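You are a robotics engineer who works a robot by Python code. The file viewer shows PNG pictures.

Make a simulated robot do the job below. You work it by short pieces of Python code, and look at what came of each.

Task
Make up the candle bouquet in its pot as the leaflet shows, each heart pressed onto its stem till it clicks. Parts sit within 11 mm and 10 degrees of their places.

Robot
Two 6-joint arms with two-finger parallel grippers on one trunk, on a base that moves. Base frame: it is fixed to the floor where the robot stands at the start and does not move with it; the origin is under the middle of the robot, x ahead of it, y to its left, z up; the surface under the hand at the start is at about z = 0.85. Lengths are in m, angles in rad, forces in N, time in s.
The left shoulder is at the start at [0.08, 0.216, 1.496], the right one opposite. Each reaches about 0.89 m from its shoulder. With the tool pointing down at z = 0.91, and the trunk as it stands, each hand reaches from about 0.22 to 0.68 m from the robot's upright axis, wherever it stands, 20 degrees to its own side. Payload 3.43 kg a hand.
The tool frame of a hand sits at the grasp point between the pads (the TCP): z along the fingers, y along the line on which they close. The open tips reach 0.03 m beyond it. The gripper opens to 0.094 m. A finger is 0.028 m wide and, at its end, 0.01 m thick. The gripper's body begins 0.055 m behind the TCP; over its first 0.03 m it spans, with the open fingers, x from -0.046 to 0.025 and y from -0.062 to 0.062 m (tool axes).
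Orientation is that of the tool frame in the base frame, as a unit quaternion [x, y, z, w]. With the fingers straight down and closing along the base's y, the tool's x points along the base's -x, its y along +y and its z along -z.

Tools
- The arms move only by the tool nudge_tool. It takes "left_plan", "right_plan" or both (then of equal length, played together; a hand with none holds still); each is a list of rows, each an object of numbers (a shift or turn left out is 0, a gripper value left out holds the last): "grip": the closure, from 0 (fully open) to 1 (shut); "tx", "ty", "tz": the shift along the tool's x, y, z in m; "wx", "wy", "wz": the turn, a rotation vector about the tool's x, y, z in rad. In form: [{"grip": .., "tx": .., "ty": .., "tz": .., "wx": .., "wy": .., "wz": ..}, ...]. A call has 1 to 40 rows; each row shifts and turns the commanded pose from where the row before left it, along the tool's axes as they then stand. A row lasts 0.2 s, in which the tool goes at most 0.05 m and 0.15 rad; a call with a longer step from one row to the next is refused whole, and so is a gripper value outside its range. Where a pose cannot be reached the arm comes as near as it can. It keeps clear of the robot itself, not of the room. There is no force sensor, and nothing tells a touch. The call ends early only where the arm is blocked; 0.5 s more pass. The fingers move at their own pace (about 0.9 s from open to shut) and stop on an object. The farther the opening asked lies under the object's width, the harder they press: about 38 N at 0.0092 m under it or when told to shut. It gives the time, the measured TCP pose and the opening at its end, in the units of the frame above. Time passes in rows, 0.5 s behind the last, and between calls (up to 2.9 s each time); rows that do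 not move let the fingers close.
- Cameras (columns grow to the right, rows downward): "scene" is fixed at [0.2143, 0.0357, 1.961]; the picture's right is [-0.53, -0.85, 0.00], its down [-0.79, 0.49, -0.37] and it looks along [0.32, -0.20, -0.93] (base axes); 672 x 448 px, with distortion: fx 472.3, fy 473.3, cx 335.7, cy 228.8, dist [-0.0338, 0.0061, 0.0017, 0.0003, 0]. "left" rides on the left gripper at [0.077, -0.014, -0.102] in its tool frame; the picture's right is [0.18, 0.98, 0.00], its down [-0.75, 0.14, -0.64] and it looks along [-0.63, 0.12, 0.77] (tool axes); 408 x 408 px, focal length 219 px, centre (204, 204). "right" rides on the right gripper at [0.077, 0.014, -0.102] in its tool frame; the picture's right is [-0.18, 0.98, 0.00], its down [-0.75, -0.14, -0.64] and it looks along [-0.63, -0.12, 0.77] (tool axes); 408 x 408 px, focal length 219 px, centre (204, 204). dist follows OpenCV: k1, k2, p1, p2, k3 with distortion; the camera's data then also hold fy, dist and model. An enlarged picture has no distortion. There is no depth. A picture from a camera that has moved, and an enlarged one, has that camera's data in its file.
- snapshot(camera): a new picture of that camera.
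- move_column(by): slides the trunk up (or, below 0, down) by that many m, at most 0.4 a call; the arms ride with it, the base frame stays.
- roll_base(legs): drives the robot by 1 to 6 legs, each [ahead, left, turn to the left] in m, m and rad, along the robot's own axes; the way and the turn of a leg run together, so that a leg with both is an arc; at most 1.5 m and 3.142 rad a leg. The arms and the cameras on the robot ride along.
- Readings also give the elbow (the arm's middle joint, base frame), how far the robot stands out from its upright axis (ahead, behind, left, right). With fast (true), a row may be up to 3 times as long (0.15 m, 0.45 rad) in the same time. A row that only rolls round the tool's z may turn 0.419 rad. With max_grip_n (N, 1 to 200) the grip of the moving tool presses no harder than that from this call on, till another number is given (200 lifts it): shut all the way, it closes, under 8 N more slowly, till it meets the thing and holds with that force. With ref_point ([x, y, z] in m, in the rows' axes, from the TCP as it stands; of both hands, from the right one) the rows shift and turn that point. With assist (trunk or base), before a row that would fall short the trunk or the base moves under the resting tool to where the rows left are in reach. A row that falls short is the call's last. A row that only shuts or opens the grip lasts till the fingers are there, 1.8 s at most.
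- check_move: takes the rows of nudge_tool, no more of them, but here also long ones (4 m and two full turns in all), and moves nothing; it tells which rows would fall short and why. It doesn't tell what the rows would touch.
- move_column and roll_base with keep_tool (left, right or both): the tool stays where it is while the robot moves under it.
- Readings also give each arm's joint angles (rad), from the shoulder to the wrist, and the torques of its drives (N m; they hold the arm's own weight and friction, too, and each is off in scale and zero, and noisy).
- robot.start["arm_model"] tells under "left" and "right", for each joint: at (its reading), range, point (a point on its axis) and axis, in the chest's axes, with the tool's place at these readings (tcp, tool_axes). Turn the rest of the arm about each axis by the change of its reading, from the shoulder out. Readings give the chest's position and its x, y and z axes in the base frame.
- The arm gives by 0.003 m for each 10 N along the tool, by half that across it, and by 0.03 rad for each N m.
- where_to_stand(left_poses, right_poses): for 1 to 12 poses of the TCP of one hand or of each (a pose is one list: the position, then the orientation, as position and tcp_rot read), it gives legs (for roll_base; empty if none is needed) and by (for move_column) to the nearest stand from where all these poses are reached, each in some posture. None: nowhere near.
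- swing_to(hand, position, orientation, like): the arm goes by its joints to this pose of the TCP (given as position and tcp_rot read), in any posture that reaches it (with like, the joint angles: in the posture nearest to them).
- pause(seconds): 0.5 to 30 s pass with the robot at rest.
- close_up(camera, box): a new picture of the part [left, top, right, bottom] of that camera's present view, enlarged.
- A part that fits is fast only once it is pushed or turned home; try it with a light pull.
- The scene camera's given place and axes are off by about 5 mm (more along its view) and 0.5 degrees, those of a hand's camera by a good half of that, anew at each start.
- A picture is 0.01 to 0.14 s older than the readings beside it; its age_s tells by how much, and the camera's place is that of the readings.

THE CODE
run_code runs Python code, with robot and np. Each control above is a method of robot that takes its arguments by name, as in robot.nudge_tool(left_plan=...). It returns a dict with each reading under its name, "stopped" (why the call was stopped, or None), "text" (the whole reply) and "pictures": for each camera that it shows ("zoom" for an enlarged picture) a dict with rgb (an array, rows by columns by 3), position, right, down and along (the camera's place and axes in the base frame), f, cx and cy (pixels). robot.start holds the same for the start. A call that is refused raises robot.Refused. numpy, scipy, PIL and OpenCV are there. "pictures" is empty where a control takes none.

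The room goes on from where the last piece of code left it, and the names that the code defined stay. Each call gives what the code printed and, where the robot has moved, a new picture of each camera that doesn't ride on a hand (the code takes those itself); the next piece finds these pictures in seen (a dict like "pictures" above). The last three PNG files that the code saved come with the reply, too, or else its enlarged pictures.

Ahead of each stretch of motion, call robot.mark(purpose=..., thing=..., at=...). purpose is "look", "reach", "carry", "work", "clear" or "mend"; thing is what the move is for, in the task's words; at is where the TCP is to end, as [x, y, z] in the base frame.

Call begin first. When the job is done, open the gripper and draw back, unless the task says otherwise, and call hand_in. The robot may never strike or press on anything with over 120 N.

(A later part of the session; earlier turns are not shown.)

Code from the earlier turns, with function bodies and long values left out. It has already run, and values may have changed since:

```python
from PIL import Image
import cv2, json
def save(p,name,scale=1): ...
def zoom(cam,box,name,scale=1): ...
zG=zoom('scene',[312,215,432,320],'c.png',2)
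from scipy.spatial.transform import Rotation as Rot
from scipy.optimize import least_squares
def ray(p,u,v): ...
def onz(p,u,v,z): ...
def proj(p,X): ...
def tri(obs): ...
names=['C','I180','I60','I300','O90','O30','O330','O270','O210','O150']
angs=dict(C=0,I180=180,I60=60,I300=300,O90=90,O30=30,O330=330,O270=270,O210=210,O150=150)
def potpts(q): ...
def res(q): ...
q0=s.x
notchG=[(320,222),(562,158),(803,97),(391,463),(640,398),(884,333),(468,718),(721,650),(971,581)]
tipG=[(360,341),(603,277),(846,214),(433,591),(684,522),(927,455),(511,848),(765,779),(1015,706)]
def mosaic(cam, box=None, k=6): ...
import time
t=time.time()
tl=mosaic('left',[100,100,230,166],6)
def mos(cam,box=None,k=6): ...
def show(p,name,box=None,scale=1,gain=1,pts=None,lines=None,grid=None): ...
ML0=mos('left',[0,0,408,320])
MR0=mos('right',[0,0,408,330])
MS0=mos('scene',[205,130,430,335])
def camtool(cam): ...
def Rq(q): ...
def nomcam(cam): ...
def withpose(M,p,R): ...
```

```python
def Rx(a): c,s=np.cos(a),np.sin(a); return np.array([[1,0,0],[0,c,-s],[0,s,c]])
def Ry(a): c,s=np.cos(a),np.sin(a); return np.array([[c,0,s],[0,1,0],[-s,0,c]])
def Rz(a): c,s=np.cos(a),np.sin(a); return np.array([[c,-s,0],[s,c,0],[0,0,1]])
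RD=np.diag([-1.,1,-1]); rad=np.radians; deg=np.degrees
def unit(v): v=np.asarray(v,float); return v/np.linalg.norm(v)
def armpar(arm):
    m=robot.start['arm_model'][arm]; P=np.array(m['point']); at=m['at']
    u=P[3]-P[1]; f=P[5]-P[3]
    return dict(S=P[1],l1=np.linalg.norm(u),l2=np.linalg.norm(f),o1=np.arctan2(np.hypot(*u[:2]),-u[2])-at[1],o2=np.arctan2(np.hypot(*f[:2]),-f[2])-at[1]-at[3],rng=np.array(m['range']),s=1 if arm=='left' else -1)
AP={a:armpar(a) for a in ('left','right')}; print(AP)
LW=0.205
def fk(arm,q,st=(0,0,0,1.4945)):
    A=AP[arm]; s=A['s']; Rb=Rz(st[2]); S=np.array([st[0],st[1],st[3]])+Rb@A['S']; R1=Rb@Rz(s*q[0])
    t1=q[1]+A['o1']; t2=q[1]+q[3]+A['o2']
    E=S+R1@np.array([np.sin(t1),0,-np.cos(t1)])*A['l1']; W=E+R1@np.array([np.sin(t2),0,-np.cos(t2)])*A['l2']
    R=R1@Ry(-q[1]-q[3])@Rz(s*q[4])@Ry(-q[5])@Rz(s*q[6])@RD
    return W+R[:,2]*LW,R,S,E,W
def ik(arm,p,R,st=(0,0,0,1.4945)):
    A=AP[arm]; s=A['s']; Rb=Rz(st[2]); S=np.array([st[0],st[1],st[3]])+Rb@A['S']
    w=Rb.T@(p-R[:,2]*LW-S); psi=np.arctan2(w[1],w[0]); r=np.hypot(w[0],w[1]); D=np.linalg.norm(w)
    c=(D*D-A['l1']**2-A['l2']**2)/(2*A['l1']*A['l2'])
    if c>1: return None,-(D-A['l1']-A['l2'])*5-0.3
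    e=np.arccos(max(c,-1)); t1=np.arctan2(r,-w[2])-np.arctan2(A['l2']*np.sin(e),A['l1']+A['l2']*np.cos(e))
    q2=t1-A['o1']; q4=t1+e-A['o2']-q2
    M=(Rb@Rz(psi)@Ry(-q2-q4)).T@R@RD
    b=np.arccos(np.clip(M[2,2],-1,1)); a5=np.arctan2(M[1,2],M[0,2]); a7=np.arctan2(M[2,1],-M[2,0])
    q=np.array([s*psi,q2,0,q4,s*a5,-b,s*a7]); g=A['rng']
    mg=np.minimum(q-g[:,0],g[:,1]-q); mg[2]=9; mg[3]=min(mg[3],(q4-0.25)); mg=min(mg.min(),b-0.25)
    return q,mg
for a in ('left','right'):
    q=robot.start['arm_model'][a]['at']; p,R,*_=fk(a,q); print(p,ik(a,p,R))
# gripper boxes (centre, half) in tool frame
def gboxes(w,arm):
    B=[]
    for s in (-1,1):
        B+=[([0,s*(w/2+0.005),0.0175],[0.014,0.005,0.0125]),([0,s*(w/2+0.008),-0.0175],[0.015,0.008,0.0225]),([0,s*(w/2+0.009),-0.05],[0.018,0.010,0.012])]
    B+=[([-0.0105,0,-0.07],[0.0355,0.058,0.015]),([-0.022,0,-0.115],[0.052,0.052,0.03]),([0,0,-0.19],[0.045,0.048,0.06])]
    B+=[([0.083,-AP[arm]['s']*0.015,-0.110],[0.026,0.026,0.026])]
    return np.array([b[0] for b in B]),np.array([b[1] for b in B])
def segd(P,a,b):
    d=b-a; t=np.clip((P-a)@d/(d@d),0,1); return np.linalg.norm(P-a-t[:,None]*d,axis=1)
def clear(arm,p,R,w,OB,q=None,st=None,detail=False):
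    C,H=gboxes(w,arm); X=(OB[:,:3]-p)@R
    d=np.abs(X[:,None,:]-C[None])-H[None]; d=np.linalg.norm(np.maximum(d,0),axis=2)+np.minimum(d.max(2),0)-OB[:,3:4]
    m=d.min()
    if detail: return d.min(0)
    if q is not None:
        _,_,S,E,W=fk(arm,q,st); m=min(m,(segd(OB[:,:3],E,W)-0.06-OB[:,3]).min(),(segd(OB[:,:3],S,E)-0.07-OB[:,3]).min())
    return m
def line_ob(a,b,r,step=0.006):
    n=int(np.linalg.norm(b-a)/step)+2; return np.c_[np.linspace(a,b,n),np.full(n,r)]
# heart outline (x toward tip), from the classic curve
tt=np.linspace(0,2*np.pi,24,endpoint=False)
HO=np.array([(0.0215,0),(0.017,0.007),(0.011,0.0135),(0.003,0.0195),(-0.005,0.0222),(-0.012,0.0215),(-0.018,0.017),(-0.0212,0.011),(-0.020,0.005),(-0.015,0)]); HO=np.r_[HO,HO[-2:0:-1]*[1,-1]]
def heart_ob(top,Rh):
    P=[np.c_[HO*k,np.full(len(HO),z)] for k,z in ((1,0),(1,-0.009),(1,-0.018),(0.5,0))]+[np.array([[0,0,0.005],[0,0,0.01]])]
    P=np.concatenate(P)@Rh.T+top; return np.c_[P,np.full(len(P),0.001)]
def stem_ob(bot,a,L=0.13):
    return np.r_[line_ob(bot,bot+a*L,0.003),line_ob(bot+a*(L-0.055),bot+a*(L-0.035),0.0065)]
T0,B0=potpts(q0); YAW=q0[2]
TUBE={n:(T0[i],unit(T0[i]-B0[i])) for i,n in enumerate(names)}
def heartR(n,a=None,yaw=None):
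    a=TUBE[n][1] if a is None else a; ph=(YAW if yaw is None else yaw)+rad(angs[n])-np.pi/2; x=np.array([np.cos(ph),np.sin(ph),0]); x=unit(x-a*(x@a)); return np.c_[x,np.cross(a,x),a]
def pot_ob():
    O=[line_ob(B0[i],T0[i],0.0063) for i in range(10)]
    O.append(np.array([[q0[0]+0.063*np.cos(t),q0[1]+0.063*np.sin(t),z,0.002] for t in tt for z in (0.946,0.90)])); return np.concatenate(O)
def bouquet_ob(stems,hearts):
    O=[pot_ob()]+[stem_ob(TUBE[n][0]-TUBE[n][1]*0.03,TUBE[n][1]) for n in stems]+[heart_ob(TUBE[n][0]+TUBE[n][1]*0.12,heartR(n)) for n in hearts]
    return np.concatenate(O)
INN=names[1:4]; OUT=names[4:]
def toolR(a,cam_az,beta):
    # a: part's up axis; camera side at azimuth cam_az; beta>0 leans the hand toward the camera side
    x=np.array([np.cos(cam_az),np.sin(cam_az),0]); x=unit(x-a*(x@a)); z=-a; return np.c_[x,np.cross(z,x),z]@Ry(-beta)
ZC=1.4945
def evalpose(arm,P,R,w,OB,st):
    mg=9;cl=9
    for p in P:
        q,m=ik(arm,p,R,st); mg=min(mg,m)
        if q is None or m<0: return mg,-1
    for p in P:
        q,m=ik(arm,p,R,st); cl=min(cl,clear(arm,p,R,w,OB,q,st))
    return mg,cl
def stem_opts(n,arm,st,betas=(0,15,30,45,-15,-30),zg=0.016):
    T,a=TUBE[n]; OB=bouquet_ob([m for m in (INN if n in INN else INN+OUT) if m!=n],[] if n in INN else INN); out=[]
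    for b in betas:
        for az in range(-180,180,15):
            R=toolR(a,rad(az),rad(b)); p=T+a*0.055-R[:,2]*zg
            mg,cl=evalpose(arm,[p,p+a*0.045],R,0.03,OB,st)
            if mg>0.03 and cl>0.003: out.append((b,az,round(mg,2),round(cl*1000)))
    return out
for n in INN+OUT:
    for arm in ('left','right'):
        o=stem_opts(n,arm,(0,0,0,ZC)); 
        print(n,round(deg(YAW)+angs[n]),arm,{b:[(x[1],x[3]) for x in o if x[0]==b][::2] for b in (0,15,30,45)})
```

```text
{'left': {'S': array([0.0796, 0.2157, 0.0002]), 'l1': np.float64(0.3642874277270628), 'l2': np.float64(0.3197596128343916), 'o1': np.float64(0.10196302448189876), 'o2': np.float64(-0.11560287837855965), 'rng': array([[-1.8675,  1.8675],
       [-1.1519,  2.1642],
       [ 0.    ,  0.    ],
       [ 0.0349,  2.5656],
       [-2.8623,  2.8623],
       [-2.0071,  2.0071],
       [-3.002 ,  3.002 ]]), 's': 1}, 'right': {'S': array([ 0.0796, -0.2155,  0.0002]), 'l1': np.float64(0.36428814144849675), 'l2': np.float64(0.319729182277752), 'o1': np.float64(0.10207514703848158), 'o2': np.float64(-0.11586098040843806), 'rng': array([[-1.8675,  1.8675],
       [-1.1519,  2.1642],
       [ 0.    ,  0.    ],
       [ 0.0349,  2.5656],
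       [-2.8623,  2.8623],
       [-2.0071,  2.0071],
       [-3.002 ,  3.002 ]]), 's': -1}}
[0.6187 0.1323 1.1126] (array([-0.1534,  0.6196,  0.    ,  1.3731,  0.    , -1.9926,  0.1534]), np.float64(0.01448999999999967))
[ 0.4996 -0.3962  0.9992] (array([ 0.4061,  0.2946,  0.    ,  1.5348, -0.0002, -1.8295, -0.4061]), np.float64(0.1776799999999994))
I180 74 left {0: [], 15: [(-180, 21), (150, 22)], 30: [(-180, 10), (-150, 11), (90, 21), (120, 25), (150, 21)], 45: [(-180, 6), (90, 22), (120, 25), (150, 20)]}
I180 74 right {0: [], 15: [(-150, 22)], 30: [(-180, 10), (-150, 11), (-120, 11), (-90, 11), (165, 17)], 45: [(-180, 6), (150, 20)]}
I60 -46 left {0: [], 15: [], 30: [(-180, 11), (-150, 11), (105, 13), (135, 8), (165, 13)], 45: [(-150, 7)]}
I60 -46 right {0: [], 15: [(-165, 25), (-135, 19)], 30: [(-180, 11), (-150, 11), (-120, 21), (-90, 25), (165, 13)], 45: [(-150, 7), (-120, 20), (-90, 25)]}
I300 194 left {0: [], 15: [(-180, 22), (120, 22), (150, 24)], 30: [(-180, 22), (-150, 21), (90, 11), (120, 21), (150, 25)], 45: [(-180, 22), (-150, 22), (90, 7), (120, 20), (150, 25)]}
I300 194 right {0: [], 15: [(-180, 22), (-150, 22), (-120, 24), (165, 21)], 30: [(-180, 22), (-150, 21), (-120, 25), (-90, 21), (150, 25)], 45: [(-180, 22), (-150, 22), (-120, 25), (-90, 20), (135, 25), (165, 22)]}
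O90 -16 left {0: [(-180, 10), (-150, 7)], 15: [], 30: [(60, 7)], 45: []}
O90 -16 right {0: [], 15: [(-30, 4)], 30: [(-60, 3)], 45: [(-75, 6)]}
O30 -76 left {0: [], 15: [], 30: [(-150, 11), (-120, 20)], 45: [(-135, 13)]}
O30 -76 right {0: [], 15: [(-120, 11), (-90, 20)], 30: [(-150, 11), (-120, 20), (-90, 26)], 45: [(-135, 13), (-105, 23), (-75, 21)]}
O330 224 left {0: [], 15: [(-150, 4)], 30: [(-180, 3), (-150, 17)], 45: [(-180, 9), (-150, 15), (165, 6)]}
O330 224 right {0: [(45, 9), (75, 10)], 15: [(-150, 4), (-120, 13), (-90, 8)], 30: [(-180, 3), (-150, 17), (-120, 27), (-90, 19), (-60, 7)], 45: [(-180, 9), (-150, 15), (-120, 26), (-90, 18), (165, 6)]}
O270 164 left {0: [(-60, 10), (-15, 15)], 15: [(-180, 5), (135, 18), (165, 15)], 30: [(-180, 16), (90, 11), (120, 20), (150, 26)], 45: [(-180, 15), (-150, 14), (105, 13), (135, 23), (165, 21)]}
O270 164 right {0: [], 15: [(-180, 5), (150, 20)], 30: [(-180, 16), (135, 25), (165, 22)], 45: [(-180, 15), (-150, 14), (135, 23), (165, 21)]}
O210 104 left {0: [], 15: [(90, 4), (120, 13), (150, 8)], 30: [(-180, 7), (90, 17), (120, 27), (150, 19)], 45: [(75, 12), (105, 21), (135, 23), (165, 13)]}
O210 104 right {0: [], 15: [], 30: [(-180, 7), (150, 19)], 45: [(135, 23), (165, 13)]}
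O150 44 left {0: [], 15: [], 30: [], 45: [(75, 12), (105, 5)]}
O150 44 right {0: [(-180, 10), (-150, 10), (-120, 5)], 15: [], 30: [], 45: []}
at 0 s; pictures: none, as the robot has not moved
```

```python
HP=[ (onz(zG,n[0]/2,n[1]/2,0.887)*0.58+onz(zG,t[0]/2,t[1]/2,0.887)*0.42) for n,t in zip(notchG,tipG)]
HYAW=rad(164.5)
def heart_toolR(Rh,mode,beta):
    # mode: camera direction in the heart's frame (deg from its tip); +-90 = tip-to-notch grip, 0/180 = across
    x=Rh@np.array([np.cos(rad(mode)),np.sin(rad(mode)),0]); z=-Rh[:,2]; return np.c_[x,np.cross(z,x),z]@Ry(-beta)
OPT={}
for n in INN+OUT:
    T,a=TUBE[n]; OB=bouquet_ob([m for m in (INN if n in INN else INN+OUT) if m!=n],[] if n in INN else INN); o=[]
    for b in (-30,-15,0,15,30,45):
        for az in range(-180,180,15):
            R=toolR(a,rad(az),rad(b)); p=T+a*0.055-R[:,2]*0.016; P=[p,p+a*0.05]
            cl=min(clear('right',x,R,0.026,OB) for x in P+[p+a*0.025])
            if cl>0.004: o.append(dict(b=b,az=az,R=R,P=P,cl=cl))
    OPT['s'+n]=o
    OB=bouquet_ob([m for m in (INN if n in INN else INN+OUT) if m!=n],[m for m in (INN if n in INN else INN+OUT) if m!=n]); o=[]
    for b in (-30,-15,0,15,30):
        for mode in (90,-90,0,180):
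            R=heart_toolR(heartR(n),mode,rad(b)); p=T+a*0.111-R[:,2]*0.018; P=[p,p+a*0.035]
            cl=min(clear('right',x,R,0.054,OB) for x in P)
            if cl>0.002: o.append(dict(b=b,az=mode,R=R,P=P,cl=cl))
    OPT['h'+n]=o
    print(n,len(OPT['s'+n]),[(x['az'],x['b'],round(x['cl']*1000)) for x in o])
def ikv(S,Wp,R):
    # vectorised margin for shoulder places S (n,3); ignores joint 1
    A=AP['right']; w=Wp-S; psi=np.arctan2(w[:,1],w[:,0]); r=np.hypot(w[:,0],w[:,1]); D2=(w*w).sum(1)
    c=(D2-A['l1']**2-A['l2']**2)/(2*A['l1']*A['l2']); e=np.arccos(np.clip(c,-1,1)); t1=np.arctan2(r,-w[:,2])-np.arctan2(A['l2']*np.sin(e),A['l1']+A['l2']*np.cos(e))
    pit=t1+e-A['o2']; q4=pit-(t1-A['o1'])
    M=Rot.from_euler('ZY',np.c_[psi,-pit]).as_matrix().transpose(0,2,1)@(R@RD)
    b=np.arccos(np.clip(M[:,2,2],-1,1)); a5=np.arctan2(M[:,1,2],M[:,0,2]); a7=np.arctan2(M[:,2,1],-M[:,2,0])
    return np.minimum.reduce([2.007-b,b-0.25,2.862-abs(a5),3.0-abs(a7),(q4-0.5)/2,2.56-q4])
gx=np.arange(-0.10,0.161,0.02); gy=np.arange(-0.36,0.37,0.04)
G=np.array([(x,y) for x in gx for y in gy])
def best(opts,dzs=(0.01,-0.06,-0.12,-0.18,-0.25)):
    sc=np.full(len(G),-9.)
    for o in opts:
        for dz in dzs:
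            S=np.c_[G,np.full(len(G),ZC+dz)]
            m=np.minimum.reduce([ikv(S,p-o['R'][:,2]*LW,o['R']) for p in o['P']])
            sc=np.maximum(sc,np.minimum(m/0.12,o['cl']/0.010))
    return sc
SC={k:best(v) for k,v in OPT.items()}
def pm(sc): 
    print('     '+' '.join('%4d'%round(y*100) for y in gy))
    for x,row in zip(gx,sc.reshape(len(gx),-1)): print('%4d '%round(x*100)+' '.join('%4d'%round(10*max(v,-9)) for v in row))
print('stems');pm(np.minimum.reduce([SC[k] for k in SC if k[0]=='s']))
print('hearts');pm(np.minimum.reduce([SC[k] for k in SC if k[0]=='h']))
for k in SC: print(k,[round(SC[k][np.argmin(np.hypot(*(G-c).T))],1) for c in ((0.08,0.2),(0.08,-0.2))])
```

```text
I180 129 [(90, -30, 15), (-90, -30, 18), (0, -30, 5), (90, -15, 20), (-90, -15, 18), (0, -15, 6), (180, -15, 5), (90, 0, 21), (-90, 0, 21), (0, 0, 7), (180, 0, 7), (90, 15, 18), (-90, 15, 20), (0, 15, 5), (180, 15, 6), (90, 30, 18), (-90, 30, 15), (180, 30, 5)]
I60 129 [(90, -30, 15), (-90, -30, 18), (0, -30, 5), (90, -15, 20), (-90, -15, 18), (0, -15, 6), (180, -15, 5), (90, 0, 21), (-90, 0, 21), (0, 0, 7), (180, 0, 7), (90, 15, 18), (-90, 15, 20), (0, 15, 5), (180, 15, 6), (90, 30, 18), (-90, 30, 15), (180, 30, 5)]
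I300 129 [(90, -30, 15), (-90, -30, 18), (0, -30, 5), (90, -15, 20), (-90, -15, 18), (0, -15, 6), (180, -15, 5), (90, 0, 21), (-90, 0, 21), (0, 0, 7), (180, 0, 7), (90, 15, 18), (-90, 15, 20), (0, 15, 5), (180, 15, 6), (90, 30, 18), (-90, 30, 15), (180, 30, 5)]
O90 44 [(90, -30, 5), (-90, -30, 19), (90, -15, 14), (-90, -15, 20), (90, 0, 19), (-90, 0, 19), (90, 15, 20), (-90, 15, 14), (90, 30, 19), (-90, 30, 5)]
O30 44 [(90, -30, 8), (-90, -30, 22), (180, -30, 3), (90, -15, 19), (-90, -15, 21), (90, 0, 22), (-90, 0, 22), (90, 15, 21), (-90, 15, 19), (90, 30, 22), (-90, 30, 8), (0, 30, 3)]
O330 44 [(90, -30, 5), (-90, -30, 19), (90, -15, 14), (-90, -15, 20), (90, 0, 19), (-90, 0, 19), (90, 15, 20), (-90, 15, 14), (90, 30, 19), (-90, 30, 5)]
O270 44 [(90, -30, 8), (-90, -30, 22), (180, -30, 3), (90, -15, 19), (-90, -15, 21), (90, 0, 22), (-90, 0, 22), (90, 15, 21), (-90, 15, 19), (90, 30, 22), (-90, 30, 8), (0, 30, 3)]
O210 44 [(90, -30, 5), (-90, -30, 19), (90, -15, 14), (-90, -15, 20), (90, 0, 19), (-90, 0, 19), (90, 15, 20), (-90, 15, 14), (90, 30, 19), (-90, 30, 5)]
O150 44 [(90, -30, 8), (-90, -30, 22), (180, -30, 3), (90, -15, 19), (-90, -15, 21), (90, 0, 22), (-90, 0, 22), (90, 15, 21), (-90, 15, 19), (90, 30, 22), (-90, 30, 8), (0, 30, 3)]
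stems
      -36  -32  -28  -24  -20  -16  -12   -8   -4    0    4    8   12   16   20   24   28   32   36
 -10  -12  -12  -12  -12  -12  -12  -12  -12  -12  -12  -12  -12  -12  -12  -12  -12  -12  -12  -12
  -8  -12  -12  -12  -12  -12  -12  -12  -12  -12  -12  -12  -12  -12  -12  -12  -12  -12  -12  -12
  -6  -12  -12  -12  -12  -12  -12  -12  -12  -12  -12  -12  -12  -12  -12  -12  -12  -12  -12  -12
  -4  -12  -12  -12  -12  -12  -12  -12  -12  -12  -12  -12  -12  -12  -12  -12  -12  -12  -12  -12
  -2  -12  -12  -12  -12  -12  -12   -2    0   -2   -2   -1   -9  -12  -12  -12  -12  -12  -12  -12
   0  -12  -12  -12  -12  -12   -1    4   -1    0    0    1    2   -4   -6  -12  -12  -12  -12  -12
   2  -12  -12  -12  -12   -2    2    2    5    4    5    4    0   -2    3   -1  -12  -12  -12  -12
   4  -12  -12  -12    0    1    4    4    1    1    1    2    4    7    0    1   -2  -12  -12  -12
   6  -12  -12   -6    2    3    3    1    2    0   -1   -2    0    2    4    4    2   -1   -9  -12
   8  -12  -12    1    1    3   -1    0    0   -4   -7   -6   -4   -2    2    4    5    2    1   -7
  10  -12   -2   -3    5   -1   -4   -2   -5   -7   -8  -12  -11   -6   -4    1    4    4    4    3
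  12   -7    2    7    1   -3   -4   -7   -9  -12  -12  -12  -12  -11   -9   -4    1    6    2    5
  14   -4    0    2   -2   -6   -9  -11  -12  -15  -12  -14  -12  -12  -11   -8   -3    3    8    3
  16    1    6   -1   -7   -9  -12  -14  -14  -18  -19  -19  -17  -12  -13  -11   -5    0    6    8
hearts
      -36  -32  -28  -24  -20  -16  -12   -8   -4    0    4    8   12   16   20   24   28   32   36
 -10  -12  -12  -12  -12   -7    5    5    5    5    5    5    5    5    4   -6  -12  -12  -12  -12
  -8  -12  -12  -12   -2    5    5    5    5    5    5    5    5    5    5    5    0  -12  -12  -12
  -6  -12  -12   -2    5    5    5    5    6    7    7    5    5    5    5    5    5    2  -12  -12
  -4  -12   -5    5    5    5    7    5    5    5    5    5    5    6    5    5    5    5    2  -12
  -2  -12    5    5    6    8    5    2    1    1    3    5    5    5    5    6    5    5    5   -1
   0    4    5    8    7    4    2   -2   -3   -2    0    2    5    5    5    5    6    5    5    5
   2    5    8    5    4    2   -1   -5   -6   -5   -3    0    3    5    5    5    5    6    5    5
   4    8    5    5    1   -1   -4   -7   -9   -8   -6   -3    1    3    4    5    5    5    6    5
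   6    5    5    2   -1   -4   -6   -9  -12  -11   -8   -5   -1    1    1    2    2    3    5    7
   8    5    3    0   -4   -6   -8  -11  -15  -14  -11   -8   -3   -2   -2   -1   -1    0    2    5
  10    5    1   -3   -6   -9  -10  -13  -16  -16  -14  -10   -6   -4   -4   -4   -4   -3   -1    2
  12    3   -1   -5   -8  -10  -11  -15  -18  -19  -16  -12   -8   -6   -7   -7   -7   -6   -4   -1
  14    1   -3   -6   -9  -12  -14  -16  -19  -22  -19  -15  -10   -9   -9  -10  -10   -9   -7   -4
  16   -1   -5   -8  -11  -14  -16  -17  -20  -23  -21  -17  -12  -10  -12  -13  -13  -12  -10   -6
sI180 [np.float64(2.7), np.float64(2.0)]
hI180 [np.float64(0.5), np.float64(0.5)]
sI60 [np.float64(1.3), np.float64(2.5)]
hI60 [np.float64(0.9), np.float64(-0.6)]
sI300 [np.float64(2.7), np.float64(2.7)]
hI300 [np.float64(1.2), np.float64(1.8)]
sO90 [np.float64(0.4), np.float64(0.7)]
hO90 [np.float64(0.5), np.float64(0.5)]
sO30 [np.float64(1.3), np.float64(2.3)]
hO30 [np.float64(0.4), np.float64(0.3)]
sO330 [np.float64(1.6), np.float64(2.6)]
hO330 [np.float64(-0.1), np.float64(1.8)]
sO270 [np.float64(2.4), np.float64(2.5)]
hO270 [np.float64(1.4), np.float64(2.2)]
sO210 [np.float64(2.6), np.float64(1.8)]
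hO210 [np.float64(1.2), np.float64(-0.4)]
sO150 [np.float64(1.4), np.float64(0.3)]
hO150 [np.float64(-0.1), np.float64(0.8)]
at 0 s; pictures: none, as the robot has not moved
```

```python
OPT={}
for n in INN+OUT:
    T,a=TUBE[n]; OB=bouquet_ob([m for m in (INN if n in INN else INN+OUT) if m!=n],[] if n in INN else INN); o=[]
    for b in (-45,-30,-15,0,15,30,45):
        for az in range(-180,180,10):
            R=toolR(a,rad(az),rad(b)); p=T+a*0.055-R[:,2]*0.016; P=[p,p+a*0.045]
            cl=min(clear('right',x,R,0.026,OB) for x in P+[p+a*0.025])
            if cl>0.004: o.append(dict(b=b,az=az,R=R,P=P,cl=cl))
    OPT['s'+n]=o
    OB=bouquet_ob([m for m in (INN if n in INN else INN+OUT) if m!=n],[m for m in (INN if n in INN else INN+OUT) if m!=n]); o=[]
    for b in (-35,-25,-15,0,15,25,35):
        for mode in (90,-90,0,180):
            R=heart_toolR(heartR(n),mode,rad(b)); p=T+a*0.111-R[:,2]*0.018; P=[p,p+a*0.028]
            cl=min(clear('right',x,R,0.052,OB) for x in P)
            if cl>0.002: o.append(dict(b=b,az=mode,R=R,P=P,cl=cl))
    OPT['h'+n]=o
def listing(st3,keys=None,top=4):
    for k in keys or OPT:
        for arm in ('left','right'):
            L=[]
            for o in OPT[k]:
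                bm=(-9,0)
                for dz in (0.01,-0.05,-0.1,-0.15,-0.2):
                    m=min(ik(arm,p,o['R'],(*st3,ZC+dz))[1] for p in o['P'])
                    if min(m,0.2)>min(bm[0],0.2): bm=(m,dz)
                L.append((min(bm[0]/0.12,o['cl']/0.01,1.5)-abs(o['b'])/300+bm[1],'az%d b%d m%.2f dz%.2f c%d'%(o['az'],o['b'],bm[0],bm[1],o['cl']*1000)))
            L.sort(reverse=True); print(k,round(deg(YAW)+angs[k[1:]]),arm,'|'.join(x[1] for x in L[:top] if x[0]>0))
listing((0,0,0))
print()
Rh0=Rz(HYAW)
for arm in ('left','right'):
  for mode in (90,-90,0,180):
    for b in (-25,0,25):
        R=heart_toolR(Rh0,mode,rad(b)); row=[]
        for h in HP:
            p=h-[0,0,0.009]-R[:,2]*0.018
            ok=[dz for dz in (0.01,-0.05,-0.1,-0.15,-0.2,-0.3) if min(ik(arm,x,R,(0,0,0,ZC+dz))[1] for x in (p,p+[0,0,0.05]))>0.05]
            row.append('%5.2f'%ok[0] if ok else '   - ')
        print(arm,mode,b,' '.join(row))
```

```text
sI180 74 left az160 b30 m0.37 dz0.01 c20|az150 b30 m0.37 dz0.01 c22|az140 b30 m0.35 dz0.01 c24|az130 b30 m0.31 dz0.01 c27
sI180 74 right az170 b30 m0.20 dz0.01 c14|az-10 b-30 m0.20 dz0.01 c14|az160 b45 m0.33 dz0.01 c18|az150 b45 m0.24 dz0.01 c21
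hI180 74 left az180 b25 m0.14 dz0.01 c6|az180 b35 m0.35 dz0.01 c5
hI180 74 right az-90 b35 m0.13 dz0.01 c12|az90 b-35 m0.13 dz0.01 c12|az180 b35 m0.14 dz0.01 c5|az0 b-35 m0.14 dz0.01 c5
sI60 -46 left az40 b-45 m0.16 dz0.01 c13|az-140 b45 m0.16 dz0.01 c13|az160 b30 m0.27 dz0.01 c12|az170 b30 m0.25 dz0.01 c12
sI60 -46 right az70 b-30 m0.20 dz0.01 c24|az60 b-30 m0.25 dz0.01 c22|az50 b-30 m0.28 dz0.01 c20|az-140 b30 m0.31 dz0.01 c15
hI60 -46 left az90 b-35 m0.17 dz0.01 c12|az-90 b35 m0.22 dz0.01 c12|az90 b-25 m0.06 dz0.01 c16|az-90 b25 m0.06 dz0.01 c16
hI60 -46 right az180 b-25 m0.10 dz0.01 c2|az0 b25 m0.10 dz0.01 c2
sI300 194 left az20 b-30 m0.24 dz0.01 c24|az170 b30 m0.42 dz0.01 c22|az160 b30 m0.41 dz0.01 c24|az150 b30 m0.39 dz0.01 c26
sI300 194 right az80 b-30 m0.24 dz0.01 c24|az70 b-30 m0.32 dz0.01 c27|az60 b-30 m0.38 dz0.01 c26|az50 b-30 m0.29 dz0.01 c24
hI300 194 left az90 b35 m0.24 dz0.01 c18|az-90 b-35 m0.24 dz0.01 c18|az90 b25 m0.09 dz0.01 c18|az-90 b-25 m0.09 dz0.01 c18
hI300 194 right az90 b25 m0.22 dz0.01 c18|az90 b35 m0.28 dz0.01 c18|az-90 b-35 m0.16 dz0.01 c18|az-90 b-25 m0.13 dz0.01 c18
sO90 -16 left az-130 b-15 m0.12 dz0.01 c10|az170 b0 m0.07 dz0.01 c10|az160 b0 m0.07 dz0.01 c7|az-180 b0 m0.07 dz0.01 c10
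sO90 -16 right az120 b-30 m0.11 dz0.01 c8|az-70 b45 m0.15 dz0.01 c8|az110 b-45 m0.15 dz0.01 c8|az150 b-15 m0.08 dz0.01 c15
hO90 -16 left az-90 b25 m0.12 dz0.01 c7|az-90 b15 m0.03 dz0.01 c13|az90 b-15 m0.01 dz0.01 c13|az90 b0 m0.00 dz0.01 c18
hO90 -16 right az90 b-25 m0.07 dz0.01 c7|az-90 b25 m0.07 dz0.01 c7
sO30 -76 left az-140 b45 m0.20 dz0.01 c13|az40 b-45 m0.20 dz0.01 c13|az50 b-45 m0.14 dz0.01 c15|az-130 b45 m0.14 dz0.01 c15
sO30 -76 right az40 b-15 m0.18 dz0.01 c15|az80 b-30 m0.22 dz0.01 c25|az70 b-30 m0.28 dz0.01 c22|az60 b-30 m0.35 dz0.01 c20
hO30 -76 left az0 b35 m0.18 dz0.01 c4|az180 b-35 m0.18 dz0.01 c4|az90 b-35 m0.14 dz0.01 c4|az-90 b35 m0.14 dz0.01 c4
hO30 -76 right az0 b35 m0.46 dz0.01 c4|az0 b15 m0.08 dz0.01 c2|az0 b25 m0.25 dz0.01 c2|az180 b-35 m0.03 dz-0.10 c4
sO330 224 left az30 b-30 m0.19 dz0.01 c16|az-150 b30 m0.19 dz0.01 c16|az30 b-45 m0.28 dz0.01 c15|az-150 b45 m0.28 dz0.01 c15
sO330 224 right az90 b-15 m0.24 dz0.01 c19|az80 b-15 m0.29 dz0.01 c22|az70 b-15 m0.34 dz0.01 c25|az60 b-15 m0.38 dz0.01 c26
hO330 224 left az90 b35 m0.03 dz0.01 c18|az-90 b-35 m0.03 dz0.01 c18
hO330 224 right az90 b15 m0.26 dz0.01 c18|az-90 b-15 m0.26 dz0.01 c18|az90 b25 m0.24 dz0.01 c17|az-90 b-25 m0.24 dz0.01 c17
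sO270 164 left az160 b15 m0.33 dz0.01 c17|az150 b15 m0.32 dz0.01 c19|az140 b15 m0.32 dz0.01 c19|az130 b15 m0.33 dz0.01 c15
sO270 164 right az160 b15 m0.21 dz0.01 c17|az0 b-15 m0.28 dz0.01 c17|az-20 b-15 m0.21 dz0.01 c23|az-10 b-15 m0.25 dz0.01 c21
hO270 164 left az90 b15 m0.22 dz0.01 c22|az90 b25 m0.19 dz0.01 c22|az90 b35 m0.21 dz0.01 c22|az-90 b-35 m0.21 dz0.01 c22
hO270 164 right az90 b25 m0.22 dz0.01 c22|az-90 b-25 m0.22 dz0.01 c22|az90 b35 m0.32 dz0.01 c22|az-90 b-35 m0.32 dz0.01 c22
sO210 104 left az-70 b-15 m0.19 dz0.01 c23|az-60 b-15 m0.23 dz0.01 c26|az-50 b-15 m0.26 dz0.01 c25|az-40 b-15 m0.28 dz0.01 c22
sO210 104 right az160 b30 m0.21 dz0.01 c15|az-20 b-30 m0.21 dz0.01 c15|az150 b45 m0.26 dz0.01 c18|az-30 b-45 m0.26 dz0.01 c18
hO210 104 left az90 b35 m0.23 dz0.01 c18|az-90 b-35 m0.23 dz0.01 c18|az90 b25 m0.15 dz0.01 c17|az-90 b-25 m0.15 dz0.01 c17
hO210 104 right 
sO150 44 left az90 b45 m0.20 dz0.01 c16|az-90 b-45 m0.20 dz0.01 c16|az-80 b-45 m0.28 dz0.01 c14|az-70 b-45 m0.36 dz0.01 c11
sO150 44 right az-180 b0 m0.09 dz0.01 c9|az-170 b0 m0.09 dz0.01 c12|az-160 b0 m0.09 dz0.01 c10|az-150 b0 m0.09 dz0.01 c10
hO150 44 left az90 b-35 m0.04 dz0.01 c4|az-90 b35 m0.04 dz0.01 c4
hO150 44 right az-90 b25 m0.12 dz0.01 c11|az90 b-25 m0.10 dz0.01 c11|az90 b-15 m0.04 dz0.01 c18|az-90 b15 m0.04 dz0.01 c18

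left 90 -25 -0.05 -0.10 -0.15  0.01  0.01 -0.05  0.01  0.01  0.01
left 90 0 -0.10 -0.15 -0.30  0.01 -0.05 -0.10  0.01  0.01  0.01
left 90 25 -0.20    -     -  -0.10 -0.15    -   0.01 -0.05    - 
left -90 -25 -0.20    -     -  -0.10 -0.15    -   0.01 -0.05    - 
left -90 0 -0.10 -0.15 -0.30  0.01 -0.05 -0.10  0.01  0.01  0.01
left -90 25 -0.05 -0.10 -0.15  0.01  0.01 -0.05  0.01  0.01  0.01
left 0 -25    -     -     -     -     -     -     -     -     - 
left 0 0 -0.10 -0.15 -0.30  0.01 -0.05 -0.10  0.01  0.01  0.01
left 0 25  0.01 -0.05 -0.10  0.01  0.01 -0.05  0.01  0.01  0.01
left 180 -25  0.01 -0.05 -0.10  0.01  0.01 -0.05  0.01  0.01  0.01
left 180 0 -0.10 -0.15 -0.30  0.01 -0.05 -0.10  0.01  0.01  0.01
left 180 25    -     -     -     -     -     -     -     -     - 
right 90 -25  0.01  0.01  0.01  0.01  0.01  0.01  0.01  0.01  0.01
right 90 0  0.01  0.01  0.01  0.01  0.01  0.01  0.01  0.01  0.01
right 90 25  0.01  0.01  0.01  0.01  0.01  0.01  0.01  0.01  0.01
right -90 -25  0.01  0.01  0.01  0.01  0.01  0.01  0.01  0.01  0.01
right -90 0  0.01  0.01  0.01  0.01  0.01  0.01  0.01  0.01  0.01
right -90 25  0.01  0.01  0.01  0.01  0.01  0.01  0.01  0.01  0.01
right 0 -25    -     -   0.01  0.01    -     -     -     -     - 
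right 0 0  0.01  0.01  0.01  0.01  0.01  0.01  0.01  0.01  0.01
right 0 25  0.01  0.01  0.01  0.01  0.01  0.01  0.01  0.01  0.01
right 180 -25  0.01  0.01    -   0.01  0.01    -   0.01  0.01  0.01
right 180 0  0.01  0.01    -   0.01  0.01    -   0.01  0.01    - 
right 180 25    -     -     -   0.01    -     -     -     -     -
at 0 s; pictures: none, as the robot has not moved
```

```python
gx=np.arange(-0.10,0.141,0.02); gy=np.arange(-0.40,0.41,0.02)
G=np.array([(x,y) for x in gx for y in gy])
DZ=(0.01,-0.05,-0.1,-0.15,-0.2,-0.25)
def reach(P,R,dzs=DZ):
    return np.maximum.reduce([np.minimum.reduce([ikv(np.c_[G,np.full(len(G),ZC+dz)],p-R[:,2]*LW,R) for p in P]) for dz in dzs])
PUR=[0,5,7]; PNK=[1,2,3,4,6,8]
pickH={}
for mode in (90,-90,0,180):
    for b in (-35,-25,-15,0,15,25,35):
        R=heart_toolR(Rz(HYAW),mode,rad(b))
        pickH[mode,b]=np.array([reach([h-[0,0,0.009]-R[:,2]*0.018+[0,0,d] for d in (0,0.05)],R) for h in HP])
SC={}
for k,opts in OPT.items():
    sc=np.full(len(G),-9.)
    for o in opts:
        if k[0]=='h' and o['az'] in (0,180): continue
        m=reach(o['P'],o['R'],DZ[:4])
        if k[0]=='h': m=np.minimum(m,np.sort(pickH[o['az'],o['b']][PUR if k[1]=='I' else PNK],0)[-2])
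        sc=np.maximum(sc,np.minimum(m/0.12,o['cl']/0.008))
    SC[k]=sc
def pm(sc,sl=slice(None)): 
    print('     '+' '.join('%3d'%round(y*100) for y in gy[sl]))
    for x,row in zip(gx,sc.reshape(len(gx),-1)): print('%4d '%round(x*100)+' '.join('%3d'%round(10*max(v,-0.9)) for v in row[sl]))
for pre in ('sI','hI','sO','hO'):
    print(pre); pm(np.minimum.reduce([SC[k] for k in SC if k[:2]==pre]),slice(0,22))
from scipy.interpolate import RegularGridInterpolator as RGI
F={k:RGI((gx,gy),SC[k].reshape(len(gx),-1),bounds_error=False,fill_value=-9) for k in SC}
res_=[]
for x in np.arange(-0.14,0.03,0.02):
  for y in np.arange(-0.12,0.16,0.02):
    for h in np.arange(-0.4,0.31,0.1):
        S=[(np.array([x,y,0])+Rz(h)@AP[a]['S'])[:2] for a in ('left','right')]
        res_.append((min(F[k](S).max() for k in F),x,y,h))
res_.sort(reverse=True); print(np.array(res_[:25]))
```

```text
sI
     -40 -38 -36 -34 -32 -30 -28 -26 -24 -22 -20 -18 -16 -14 -12 -10  -8  -6  -4  -2   0   2
 -10   8  12  16  16  16  19  23  24  24  26  26  27  27  27  27  27  26  26  24  24  24  24
  -8  14  16  16  16  19  24  24  24  24  27  27  27  27  27  28  28  28  28  27  26  25  24
  -6  16  16  16  19  24  24  24  24  26  27  27  27  27  28  28  28  28  28  27  26  25  24
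  -4  16  16  19  24  24  24  24  24  27  27  27  27  27  29  28  28  28  28  28  28  28  26
  -2  16  19  23  24  24  24  24  27  26  27  27  27  29  30  29  28  28  28  28  26  25  24
   0  18  22  23  24  24  24  25  25  27  27  27  27  27  27  28  28  28  27  25  24  24  24
   2  21  22  23  24  24  25  24  27  27  27  27  27  27  27  27  27  27  25  24  24  24  24
   4  20  21  24  24  24  24  26  26  26  26  26  27  27  27  27  27  25  24  24  24  24  23
   6  20  23  23  24  24  24  24  24  24  24  24  24  25  26  27  26  24  24  24  24  22  21
   8  23  21  23  24  24  24  24  24  24  24  24  24  24  24  24  25  24  24  24  23  21  18
  10  21  21  24  24  24  24  24  24  24  24  24  24  24  24  24  24  24  24  23  21  19  17
  12  19  24  23  22  21  21  21  21  21  22  22  23  24  24  24  24  24  24  22  19  17  17
  14  21  21  20  19  18  18  18  18  18  19  20  21  22  23  24  24  24  23  21  18  17  17
hI
     -40 -38 -36 -34 -32 -30 -28 -26 -24 -22 -20 -18 -16 -14 -12 -10  -8  -6  -4  -2   0   2
 -10  -9  -9  -9  -9   1   5  10  12  13  13  13  14  15  16  17  16  14  13  13  12   9  10
  -8  -9  -9  -2   3   8   9  10  12  11  13  16  16  15  15  16  15  15  14  14  11  13  10
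  -6  -9  -3   6   7   9  12  12  14  16  17  16  15  14  14  13  14  15  14  13  11  11  10
  -4   1   5   8  12  11  14  14  13  14  13  14  15  15  15  15  14  12  11  10   8   7   6
  -2   3  10  10  14  14  14  12  11  11  12  13  13  13  13  13  11   9   8   7   5   4   3
   0  11  12  14  13  12  10   9  10  11  10  10  10  10  10  10   8   7   5   4   3   1   0
   2  13  13  11   9   7   6   7   7   7   7   7   7   7   7   7   6   5   3   2   0  -1  -2
   4  12   9   8   6   4   4   4   5   4   4   4   4   4   4   5   4   2   1  -1  -2  -3  -5
   6  10   8   5   2   1   2   2   2   1   1   1   1   1   2   2   2   1  -1  -3  -4  -6  -7
   8   9   5   2   0  -1  -1  -1  -1  -2  -2  -2  -2  -1  -1   0   0  -1  -3  -5  -6  -8  -9
  10   5   2  -1  -3  -2  -3  -4  -4  -5  -5  -4  -4  -4  -3  -3  -2  -3  -5  -6  -8  -9  -9
  12   3   0  -3  -4  -5  -6  -7  -7  -7  -7  -7  -7  -6  -6  -5  -4  -4  -6  -8  -9  -9  -9
  14   1  -2  -5  -7  -8  -9  -9  -9  -9  -9  -9  -9  -8  -8  -7  -6  -5  -7  -9  -9  -9  -9
sO
     -40 -38 -36 -34 -32 -30 -28 -26 -24 -22 -20 -18 -16 -14 -12 -10  -8  -6  -4  -2   0   2
 -10  -9  -9  -9  -9  -9  -9  -9  -9  -9  -9  -9  -9  -9  -9  -9  -9  -9  -9  -9  -9  -9  -9
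  -8  -9  -9  -9  -9  -9  -9  -9  -9  -9  -9  -9  -9  -9  -9  -9  -9  -9  -9  -9  -9  -9  -9
  -6  -9  -9  -9  -9  -9  -9  -9  -9  -9  -9  -9  -9  -9  -9  -9  -9  -9  -9  -9  -9  -9  -9
  -4  -9  -9  -9  -9  -9  -9  -9  -9  -9  -9  -9  -9  -9  -9  -9  -9  -9  -9  -9  -9  -9  -9
  -2  -9  -9  -9  -9  -9  -9  -9  -9  -9  -9  -9  -9  -9  -5  -3  -2   0   0   1   1   0  -1
   0  -9  -9  -9  -9  -9  -9  -9  -9  -9  -9  -9  -2   0   1   4   4   3   3   3   2   3   3
   2  -9  -9  -9  -9  -9  -9  -9  -9  -9  -3   0   0   3   1   2   4   5   6   6   6   6   5
   4  -9  -9  -9  -9  -9  -9  -9  -9  -2  -1   4   0   4   6   5   3   3   2   1   1   1   2
   6  -9  -9  -9  -9  -9  -9  -3   0   4   0   3   4   4   1   2   2   1   0  -1   0   0   0
   8  -9  -9  -9  -9  -9  -3  -1   2   1   7   4   1   1   2   4   3   2   0  -1  -1  -1  -5
  10  -9  -9  -9  -9   0   2   0   4   5   1   0  -1   2   1   0  -1  -3  -4  -5  -6  -7  -7
  12  -9  -9  -7   1   4  -2   7   3   2   0  -1   0  -3  -4  -4  -4  -6  -8  -9  -9  -9  -9
  14  -9  -7   1   4   1   7   2   1  -2  -3  -3  -5  -7  -8  -8  -8  -9  -9  -9  -9  -9  -9
hO
     -40 -38 -36 -34 -32 -30 -28 -26 -24 -22 -20 -18 -16 -14 -12 -10  -8  -6  -4  -2   0   2
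 -10  -9  -9  -9  -9  -9  -9  -9  -9  -9  -9  -9  -9  -8  -2   1   4   5   6   7   7   7   7
  -8  -9  -9  -9  -9  -9  -9  -9  -9  -9  -2   3   5   8   9   9   9   9   9   9   9   9   9
  -6  -9  -9  -9  -9  -9  -9  -5   2   5   6   9   9   9   9   9   9   9   9   9   9   9   9
  -4  -9  -9  -9  -9  -4   4   5   6   9   9   9   9   9   8   7   7   6   6   6   7   7   8
  -2  -9  -9  -6   3   5   5   9   9   9   9   9   7   6   4   4   3   3   3   3   4   5   5
   0  -9   1   5   5   8   9   9  11   9   8   5   3   3   1   0  -1  -1   0   0   1   2   4
   2   1   3   4   9   9  12  10   9   7   5   2   1  -2  -3  -4  -4  -4  -4  -3  -2  -1   1
   4   2   6   9  12  10  10   9   7   4   2   0  -2  -4  -6  -8  -8  -7  -7  -6  -5  -3  -2
   6   7  10  10  13  10   9   6   4   1  -1  -3  -5  -7  -8  -9  -9  -9  -9  -9  -7  -6  -4
   8  13  11  12  10   9   7   4   1  -1  -3  -5  -7  -9  -9  -9  -9  -9  -9  -9  -9  -9  -7
  10  10   9  10   9   7   4   1  -1  -3  -5  -7  -9  -9  -9  -9  -9  -9  -9  -9  -9  -9  -9
  12  11  10   9   8   5   2  -1  -3  -5  -7  -9  -9  -9  -9  -9  -9  -9  -9  -9  -9  -9  -9
  14  10   9   8   5   3   0  -3  -5  -7  -9  -9  -9  -9  -9  -9  -9  -9  -9  -9  -9  -9  -9
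[[ 0.8961 -0.04   -0.12    0.2   ]
 [ 0.8957 -0.06   -0.12    0.3   ]
 [ 0.8938 -0.02   -0.12    0.1   ]
 [ 0.8767 -0.08   -0.1     0.3   ]
 [ 0.874  -0.08   -0.12    0.2   ]
 [ 0.8737 -0.06   -0.12    0.1   ]
 [ 0.8734  0.     -0.06   -0.2   ]
 [ 0.8734  0.     -0.08   -0.2   ]
 [ 0.8734 -0.02   -0.06   -0.1   ]
 [ 0.8734 -0.08   -0.08    0.1   ]
 [ 0.8734 -0.08   -0.1     0.1   ]
 [ 0.8734 -0.1    -0.1     0.2   ]
 [ 0.8734 -0.1    -0.12    0.2   ]
 [ 0.8734 -0.04   -0.1    -0.    ]
 [ 0.8734 -0.08   -0.08    0.2   ]
 [ 0.8734 -0.1    -0.1     0.3   ]
 [ 0.8734 -0.1    -0.12    0.3   ]
 [ 0.8725 -0.02   -0.1    -0.1   ]
 [ 0.8724 -0.1    -0.08    0.3   ]
 [ 0.8723 -0.04   -0.12   -0.    ]
 [ 0.8722  0.02   -0.1    -0.1   ]
 [ 0.8704  0.     -0.12   -0.1   ]
 [ 0.867  -0.08   -0.06    0.2   ]
 [ 0.8637 -0.08   -0.12    0.3   ]
 [ 0.8616 -0.04   -0.06   -0.    ]]
at 0 s; pictures: none, as the robot has not moved
```

```python
from scipy.ndimage import map_coordinates, gaussian_filter, gaussian_filter1d
def chan(V,kind):
    C=V.setdefault('_ch',{})
    if kind not in C:
        im=V['rgb'].astype(np.float32); R_,G_,B_=im[...,0],im[...,1],im[...,2]
        c={'green':lambda:G_-0.5*(R_+B_),'G':lambda:G_,'lum':lambda:(R_+G_+B_)/3,'pink':lambda:0.5*(R_+B_)-G_,'B':lambda:B_,'gr':lambda:G_-R_,'R':lambda:R_,'rb':lambda:R_-B_}[kind]()
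        C[kind]=cv2.GaussianBlur(c,(0,0),0.8)
    return C[kind]
def basis(a):
    u=unit(np.cross(a,[0.3,0.9,0.1])); return u,np.cross(a,u)
def circ(c,a,r,n=40,ph=None):
    u,v=basis(a); t=np.linspace(0,2*np.pi,n,endpoint=False) if ph is None else ph; e=np.cos(t)[:,None]*u+np.sin(t)[:,None]*v
    return c+r*e,e,np.cross(a,e)   # points, outward, tangent
def silh(c,a,r,ss,cam):
    P=c+np.asarray(ss)[:,None]*a; d=cam-c; d=d-a*(d@a); D=np.linalg.norm(d); u=d/D; v=np.cross(a,u); r=np.broadcast_to(r,(len(P),))[:,None]; k=r/D
    e=np.r_[u*k+v*np.sqrt(1-k*k),u*k-v*np.sqrt(1-k*k)]
    return np.r_[P,P]+np.r_[r,r]*e,e,np.tile(a,(len(e),1))
def search(V,P,E,Tn,kind,pol,w,thr):
    # pol=-1: channel falls going outward; 0: either
    x=proj(V,P); t=proj(V,P+Tn*1e-4)-x; t/=np.linalg.norm(t,axis=1,keepdims=True)+1e-12; n=np.c_[t[:,1],-t[:,0]]
    n*=np.sign(((proj(V,P+E*1e-4)-x)*n).sum(1))[:,None]
    s=np.arange(-w-2,w+2.01,0.5); C=chan(V,kind); pr=0
    for dt in (-1.5,0,1.5):
        Q=x[:,None,:]+s[None,:,None]*n[:,None,:]+dt*t[:,None,:]-0.5
        pr=pr+map_coordinates(C,[Q[...,1],Q[...,0]],order=1,cval=np.nan)/3
    g=gaussian_filter1d(pr,1.5,axis=1,order=1,mode='nearest')*2; g=np.abs(g) if pol==0 else g*pol
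    bad=np.isnan(g).any(1); g=np.nan_to_num(g); gw=g*np.exp(-0.5*(s/(1.2*w))**2); gw[:,:3]=-9; gw[:,-3:]=-9
    i=gw.argmax(1); r=np.arange(len(i)); a,b,c=g[r,i-1],g[r,i],g[r,i+1]
    den=a-2*b+c; off=np.where(den<-1e-6,0.5*(a-c)/np.minimum(den,-1e-6),0).clip(-1,1)
    ok=(b>thr)&~bad&(i>3)&(i<len(s)-4)
    return x+(s[i]+0.5*off)[:,None]*n,n,ok
def efit(model,x0,ws=(12,6,3,2.5),prior=None,xs=None,loss_scale=0.6,verbose=True):
    # model(x,full) -> list of (V,P,E,T,kind,pol,thr,vis)
    x=np.array(x0,float)
    for w in ws:
        obs=[]
        for (V,P,E,Tn,kind,pol,thr,vis) in model(x,True):
            m,n,ok=search(V,P,E,Tn,kind,pol,w,thr); obs.append((m,n,ok&vis))
        def res(x):
            r=[((proj(c[0],c[1])-m)*n).sum(1)[ok] for c,(m,n,ok) in zip(model(x,False),obs)]
            return np.concatenate(r+([prior(x)] if prior else []))
        s=least_squares(res,x,loss='cauchy',f_scale=max(loss_scale,w/5),x_scale=xs if xs is not None else 'jac',max_nfev=40); x=s.x
    r=s.fun
    try: sd=np.sqrt(np.diag(np.linalg.inv(s.jac.T@s.jac)))*0.7
    except Exception: sd=None
    if verbose: print('n',len(r),'median',np.median(np.abs(r)).round(2),'inl',(np.abs(r)<1.2).mean().round(2))
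    return x,sd,obs
def occl(cam,P,caps,eps=0.0007):
    # caps: list of (a,b,r) cylinders; True where the sight line passes one before the point
    out=np.zeros(len(P),bool); D=P-cam; L=np.linalg.norm(D,axis=1); D=D/L[:,None]
    for a,b,r in caps:
        ax=b-a; h=np.linalg.norm(ax); ax=ax/h; o=cam-a; op=o-ax*(o@ax); Dp=D-np.outer(D@ax,ax)
        A=(Dp*Dp).sum(1); B=Dp@op; disc=B*B-A*(op@op-r*r); sq=np.sqrt(np.maximum(disc,0))
        t0=(-B-sq)/A; t1=(-B+sq)/A; da=D@ax; s0=(-(o@ax))/da; s1=(h-o@ax)/da
        lo=np.maximum(t0,np.minimum(s0,s1)); hi=np.minimum(t1,np.maximum(s0,s1))
        out|=(disc>0)&(lo<hi)&(hi<L-0.002)&(lo>0)
    return out
# pot shape: foam z=0; [r_in_top,z_in_top,tilt_in,r_out_top,z_out_top,tilt_out,z_c_top,ro,ri]
def tubes(pose,sh):
    out={}
    for n in names:
        a=pose[3]+rad(angs[n]); e=np.array([np.cos(a),np.sin(a),0]); r,z,t={'C':(0,sh[6],0),'I':sh[0:3],'O':sh[3:6]}[n[0]]
        out[n]=(np.array(pose[:3])+e*r+[0,0,z],e*np.sin(t)+np.array([0,0,np.cos(t)]))
    return out
def pot_curves(V,pose,sh,full,extra=(),skip=(),rim=True):
    TB=tubes(pose,sh); cam=V['position']; out=[]
    caps={n:(T-a*(T[2]-pose[2])/a[2],T,sh[7]+0.0004) for n,(T,a) in TB.items()}
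    def vis(P,n): return ~occl(cam,P,[c for m,c in caps.items() if m!=n]+list(extra))&~handmask(V,P) if full else None
    for n,(T,a) in TB.items():
        if n not in skip:
            P,E,Tn=circ(T,a,sh[8],28); out.append((V,P,E,Tn,'G',1,1.5,vis(P,n)))
            P,E,Tn=circ(T,a,sh[7],36); v=vis(P,n)
            out.append((V,P,E,Tn,'green',-1,1.5,v&(E@unit(cam-T)<0) if full else None))
        P,E,Tn=silh(T,a,sh[7],-np.linspace(0.002,(T[2]-pose[2])/a[2]-0.005,14),cam); out.append((V,P,E,Tn,'green',-1,1.2,vis(P,n)))
    if rim:
        c=np.array(pose[:3])+[0,0,sh[10]]; P,E,Tn=circ(c,np.array([0,0,1.]),sh[9],120); out.append((V,P,E,Tn,'R',1,5,vis(P,None)))
    return out
def handmask(V,P): return np.zeros(len(P),bool)
pose0=np.array([q0[0],q0[1],q0[3],q0[2]])
sh0=np.array([q0[6],q0[7]-q0[3],rad(6.7),q0[8],0.98-q0[3],rad(17.1),q0[9]-q0[3],0.0061,0.004,0.060,0.0])
def drawfit(curves,obs,V,name,box=None,scale=1,gain=1.4):
    pts=[proj(c[0],c[1])[o[2]] for c,o in zip(curves,obs) if c[0]['rgb'] is V['rgb']]; pts=np.concatenate(pts)
    if box is None: box=[*(pts.min(0)-40),*(pts.max(0)+40)]; scale=min(3,1100/max(box[2]-box[0],box[3]-box[1]))
    show(V,name,box=box,scale=scale,gain=gain,pts=pts,grid=100)
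def mdl(x,full): return pot_curves(MS0,[x[0],x[1],pose0[2],x[2]],np.r_[x[3:13],0],full)
x,sd,obs=efit(mdl,np.r_[pose0[:2],pose0[3],sh0[:10]],ws=(4,3,2))
print(x,deg(x[[2,5,8]])); print(sd)
drawfit(mdl(x,False),obs,MS0,'a.png')
pose1=np.array([x[0],x[1],pose0[2],x[2]]); sh1=np.r_[x[3:13],0]
show(ML0,'b.png',box=[0,600,700,1100],scale=2,gain=1.4,grid=50)
```

```text
n 844 median 0.3 inl 1.0
[ 0.5038  0.0074 -1.851   0.028   0.0597  0.1202  0.0556  0.0334  0.2969  0.0601  0.006   0.0045  0.0602] [-106.0547    6.886    17.0098]
[0.0001 0.     0.0004 0.     0.0002 0.0026 0.     0.0002 0.0032 0.0003 0.     0.     0.    ]
at 0 s; pictures: a.png, b.png
```

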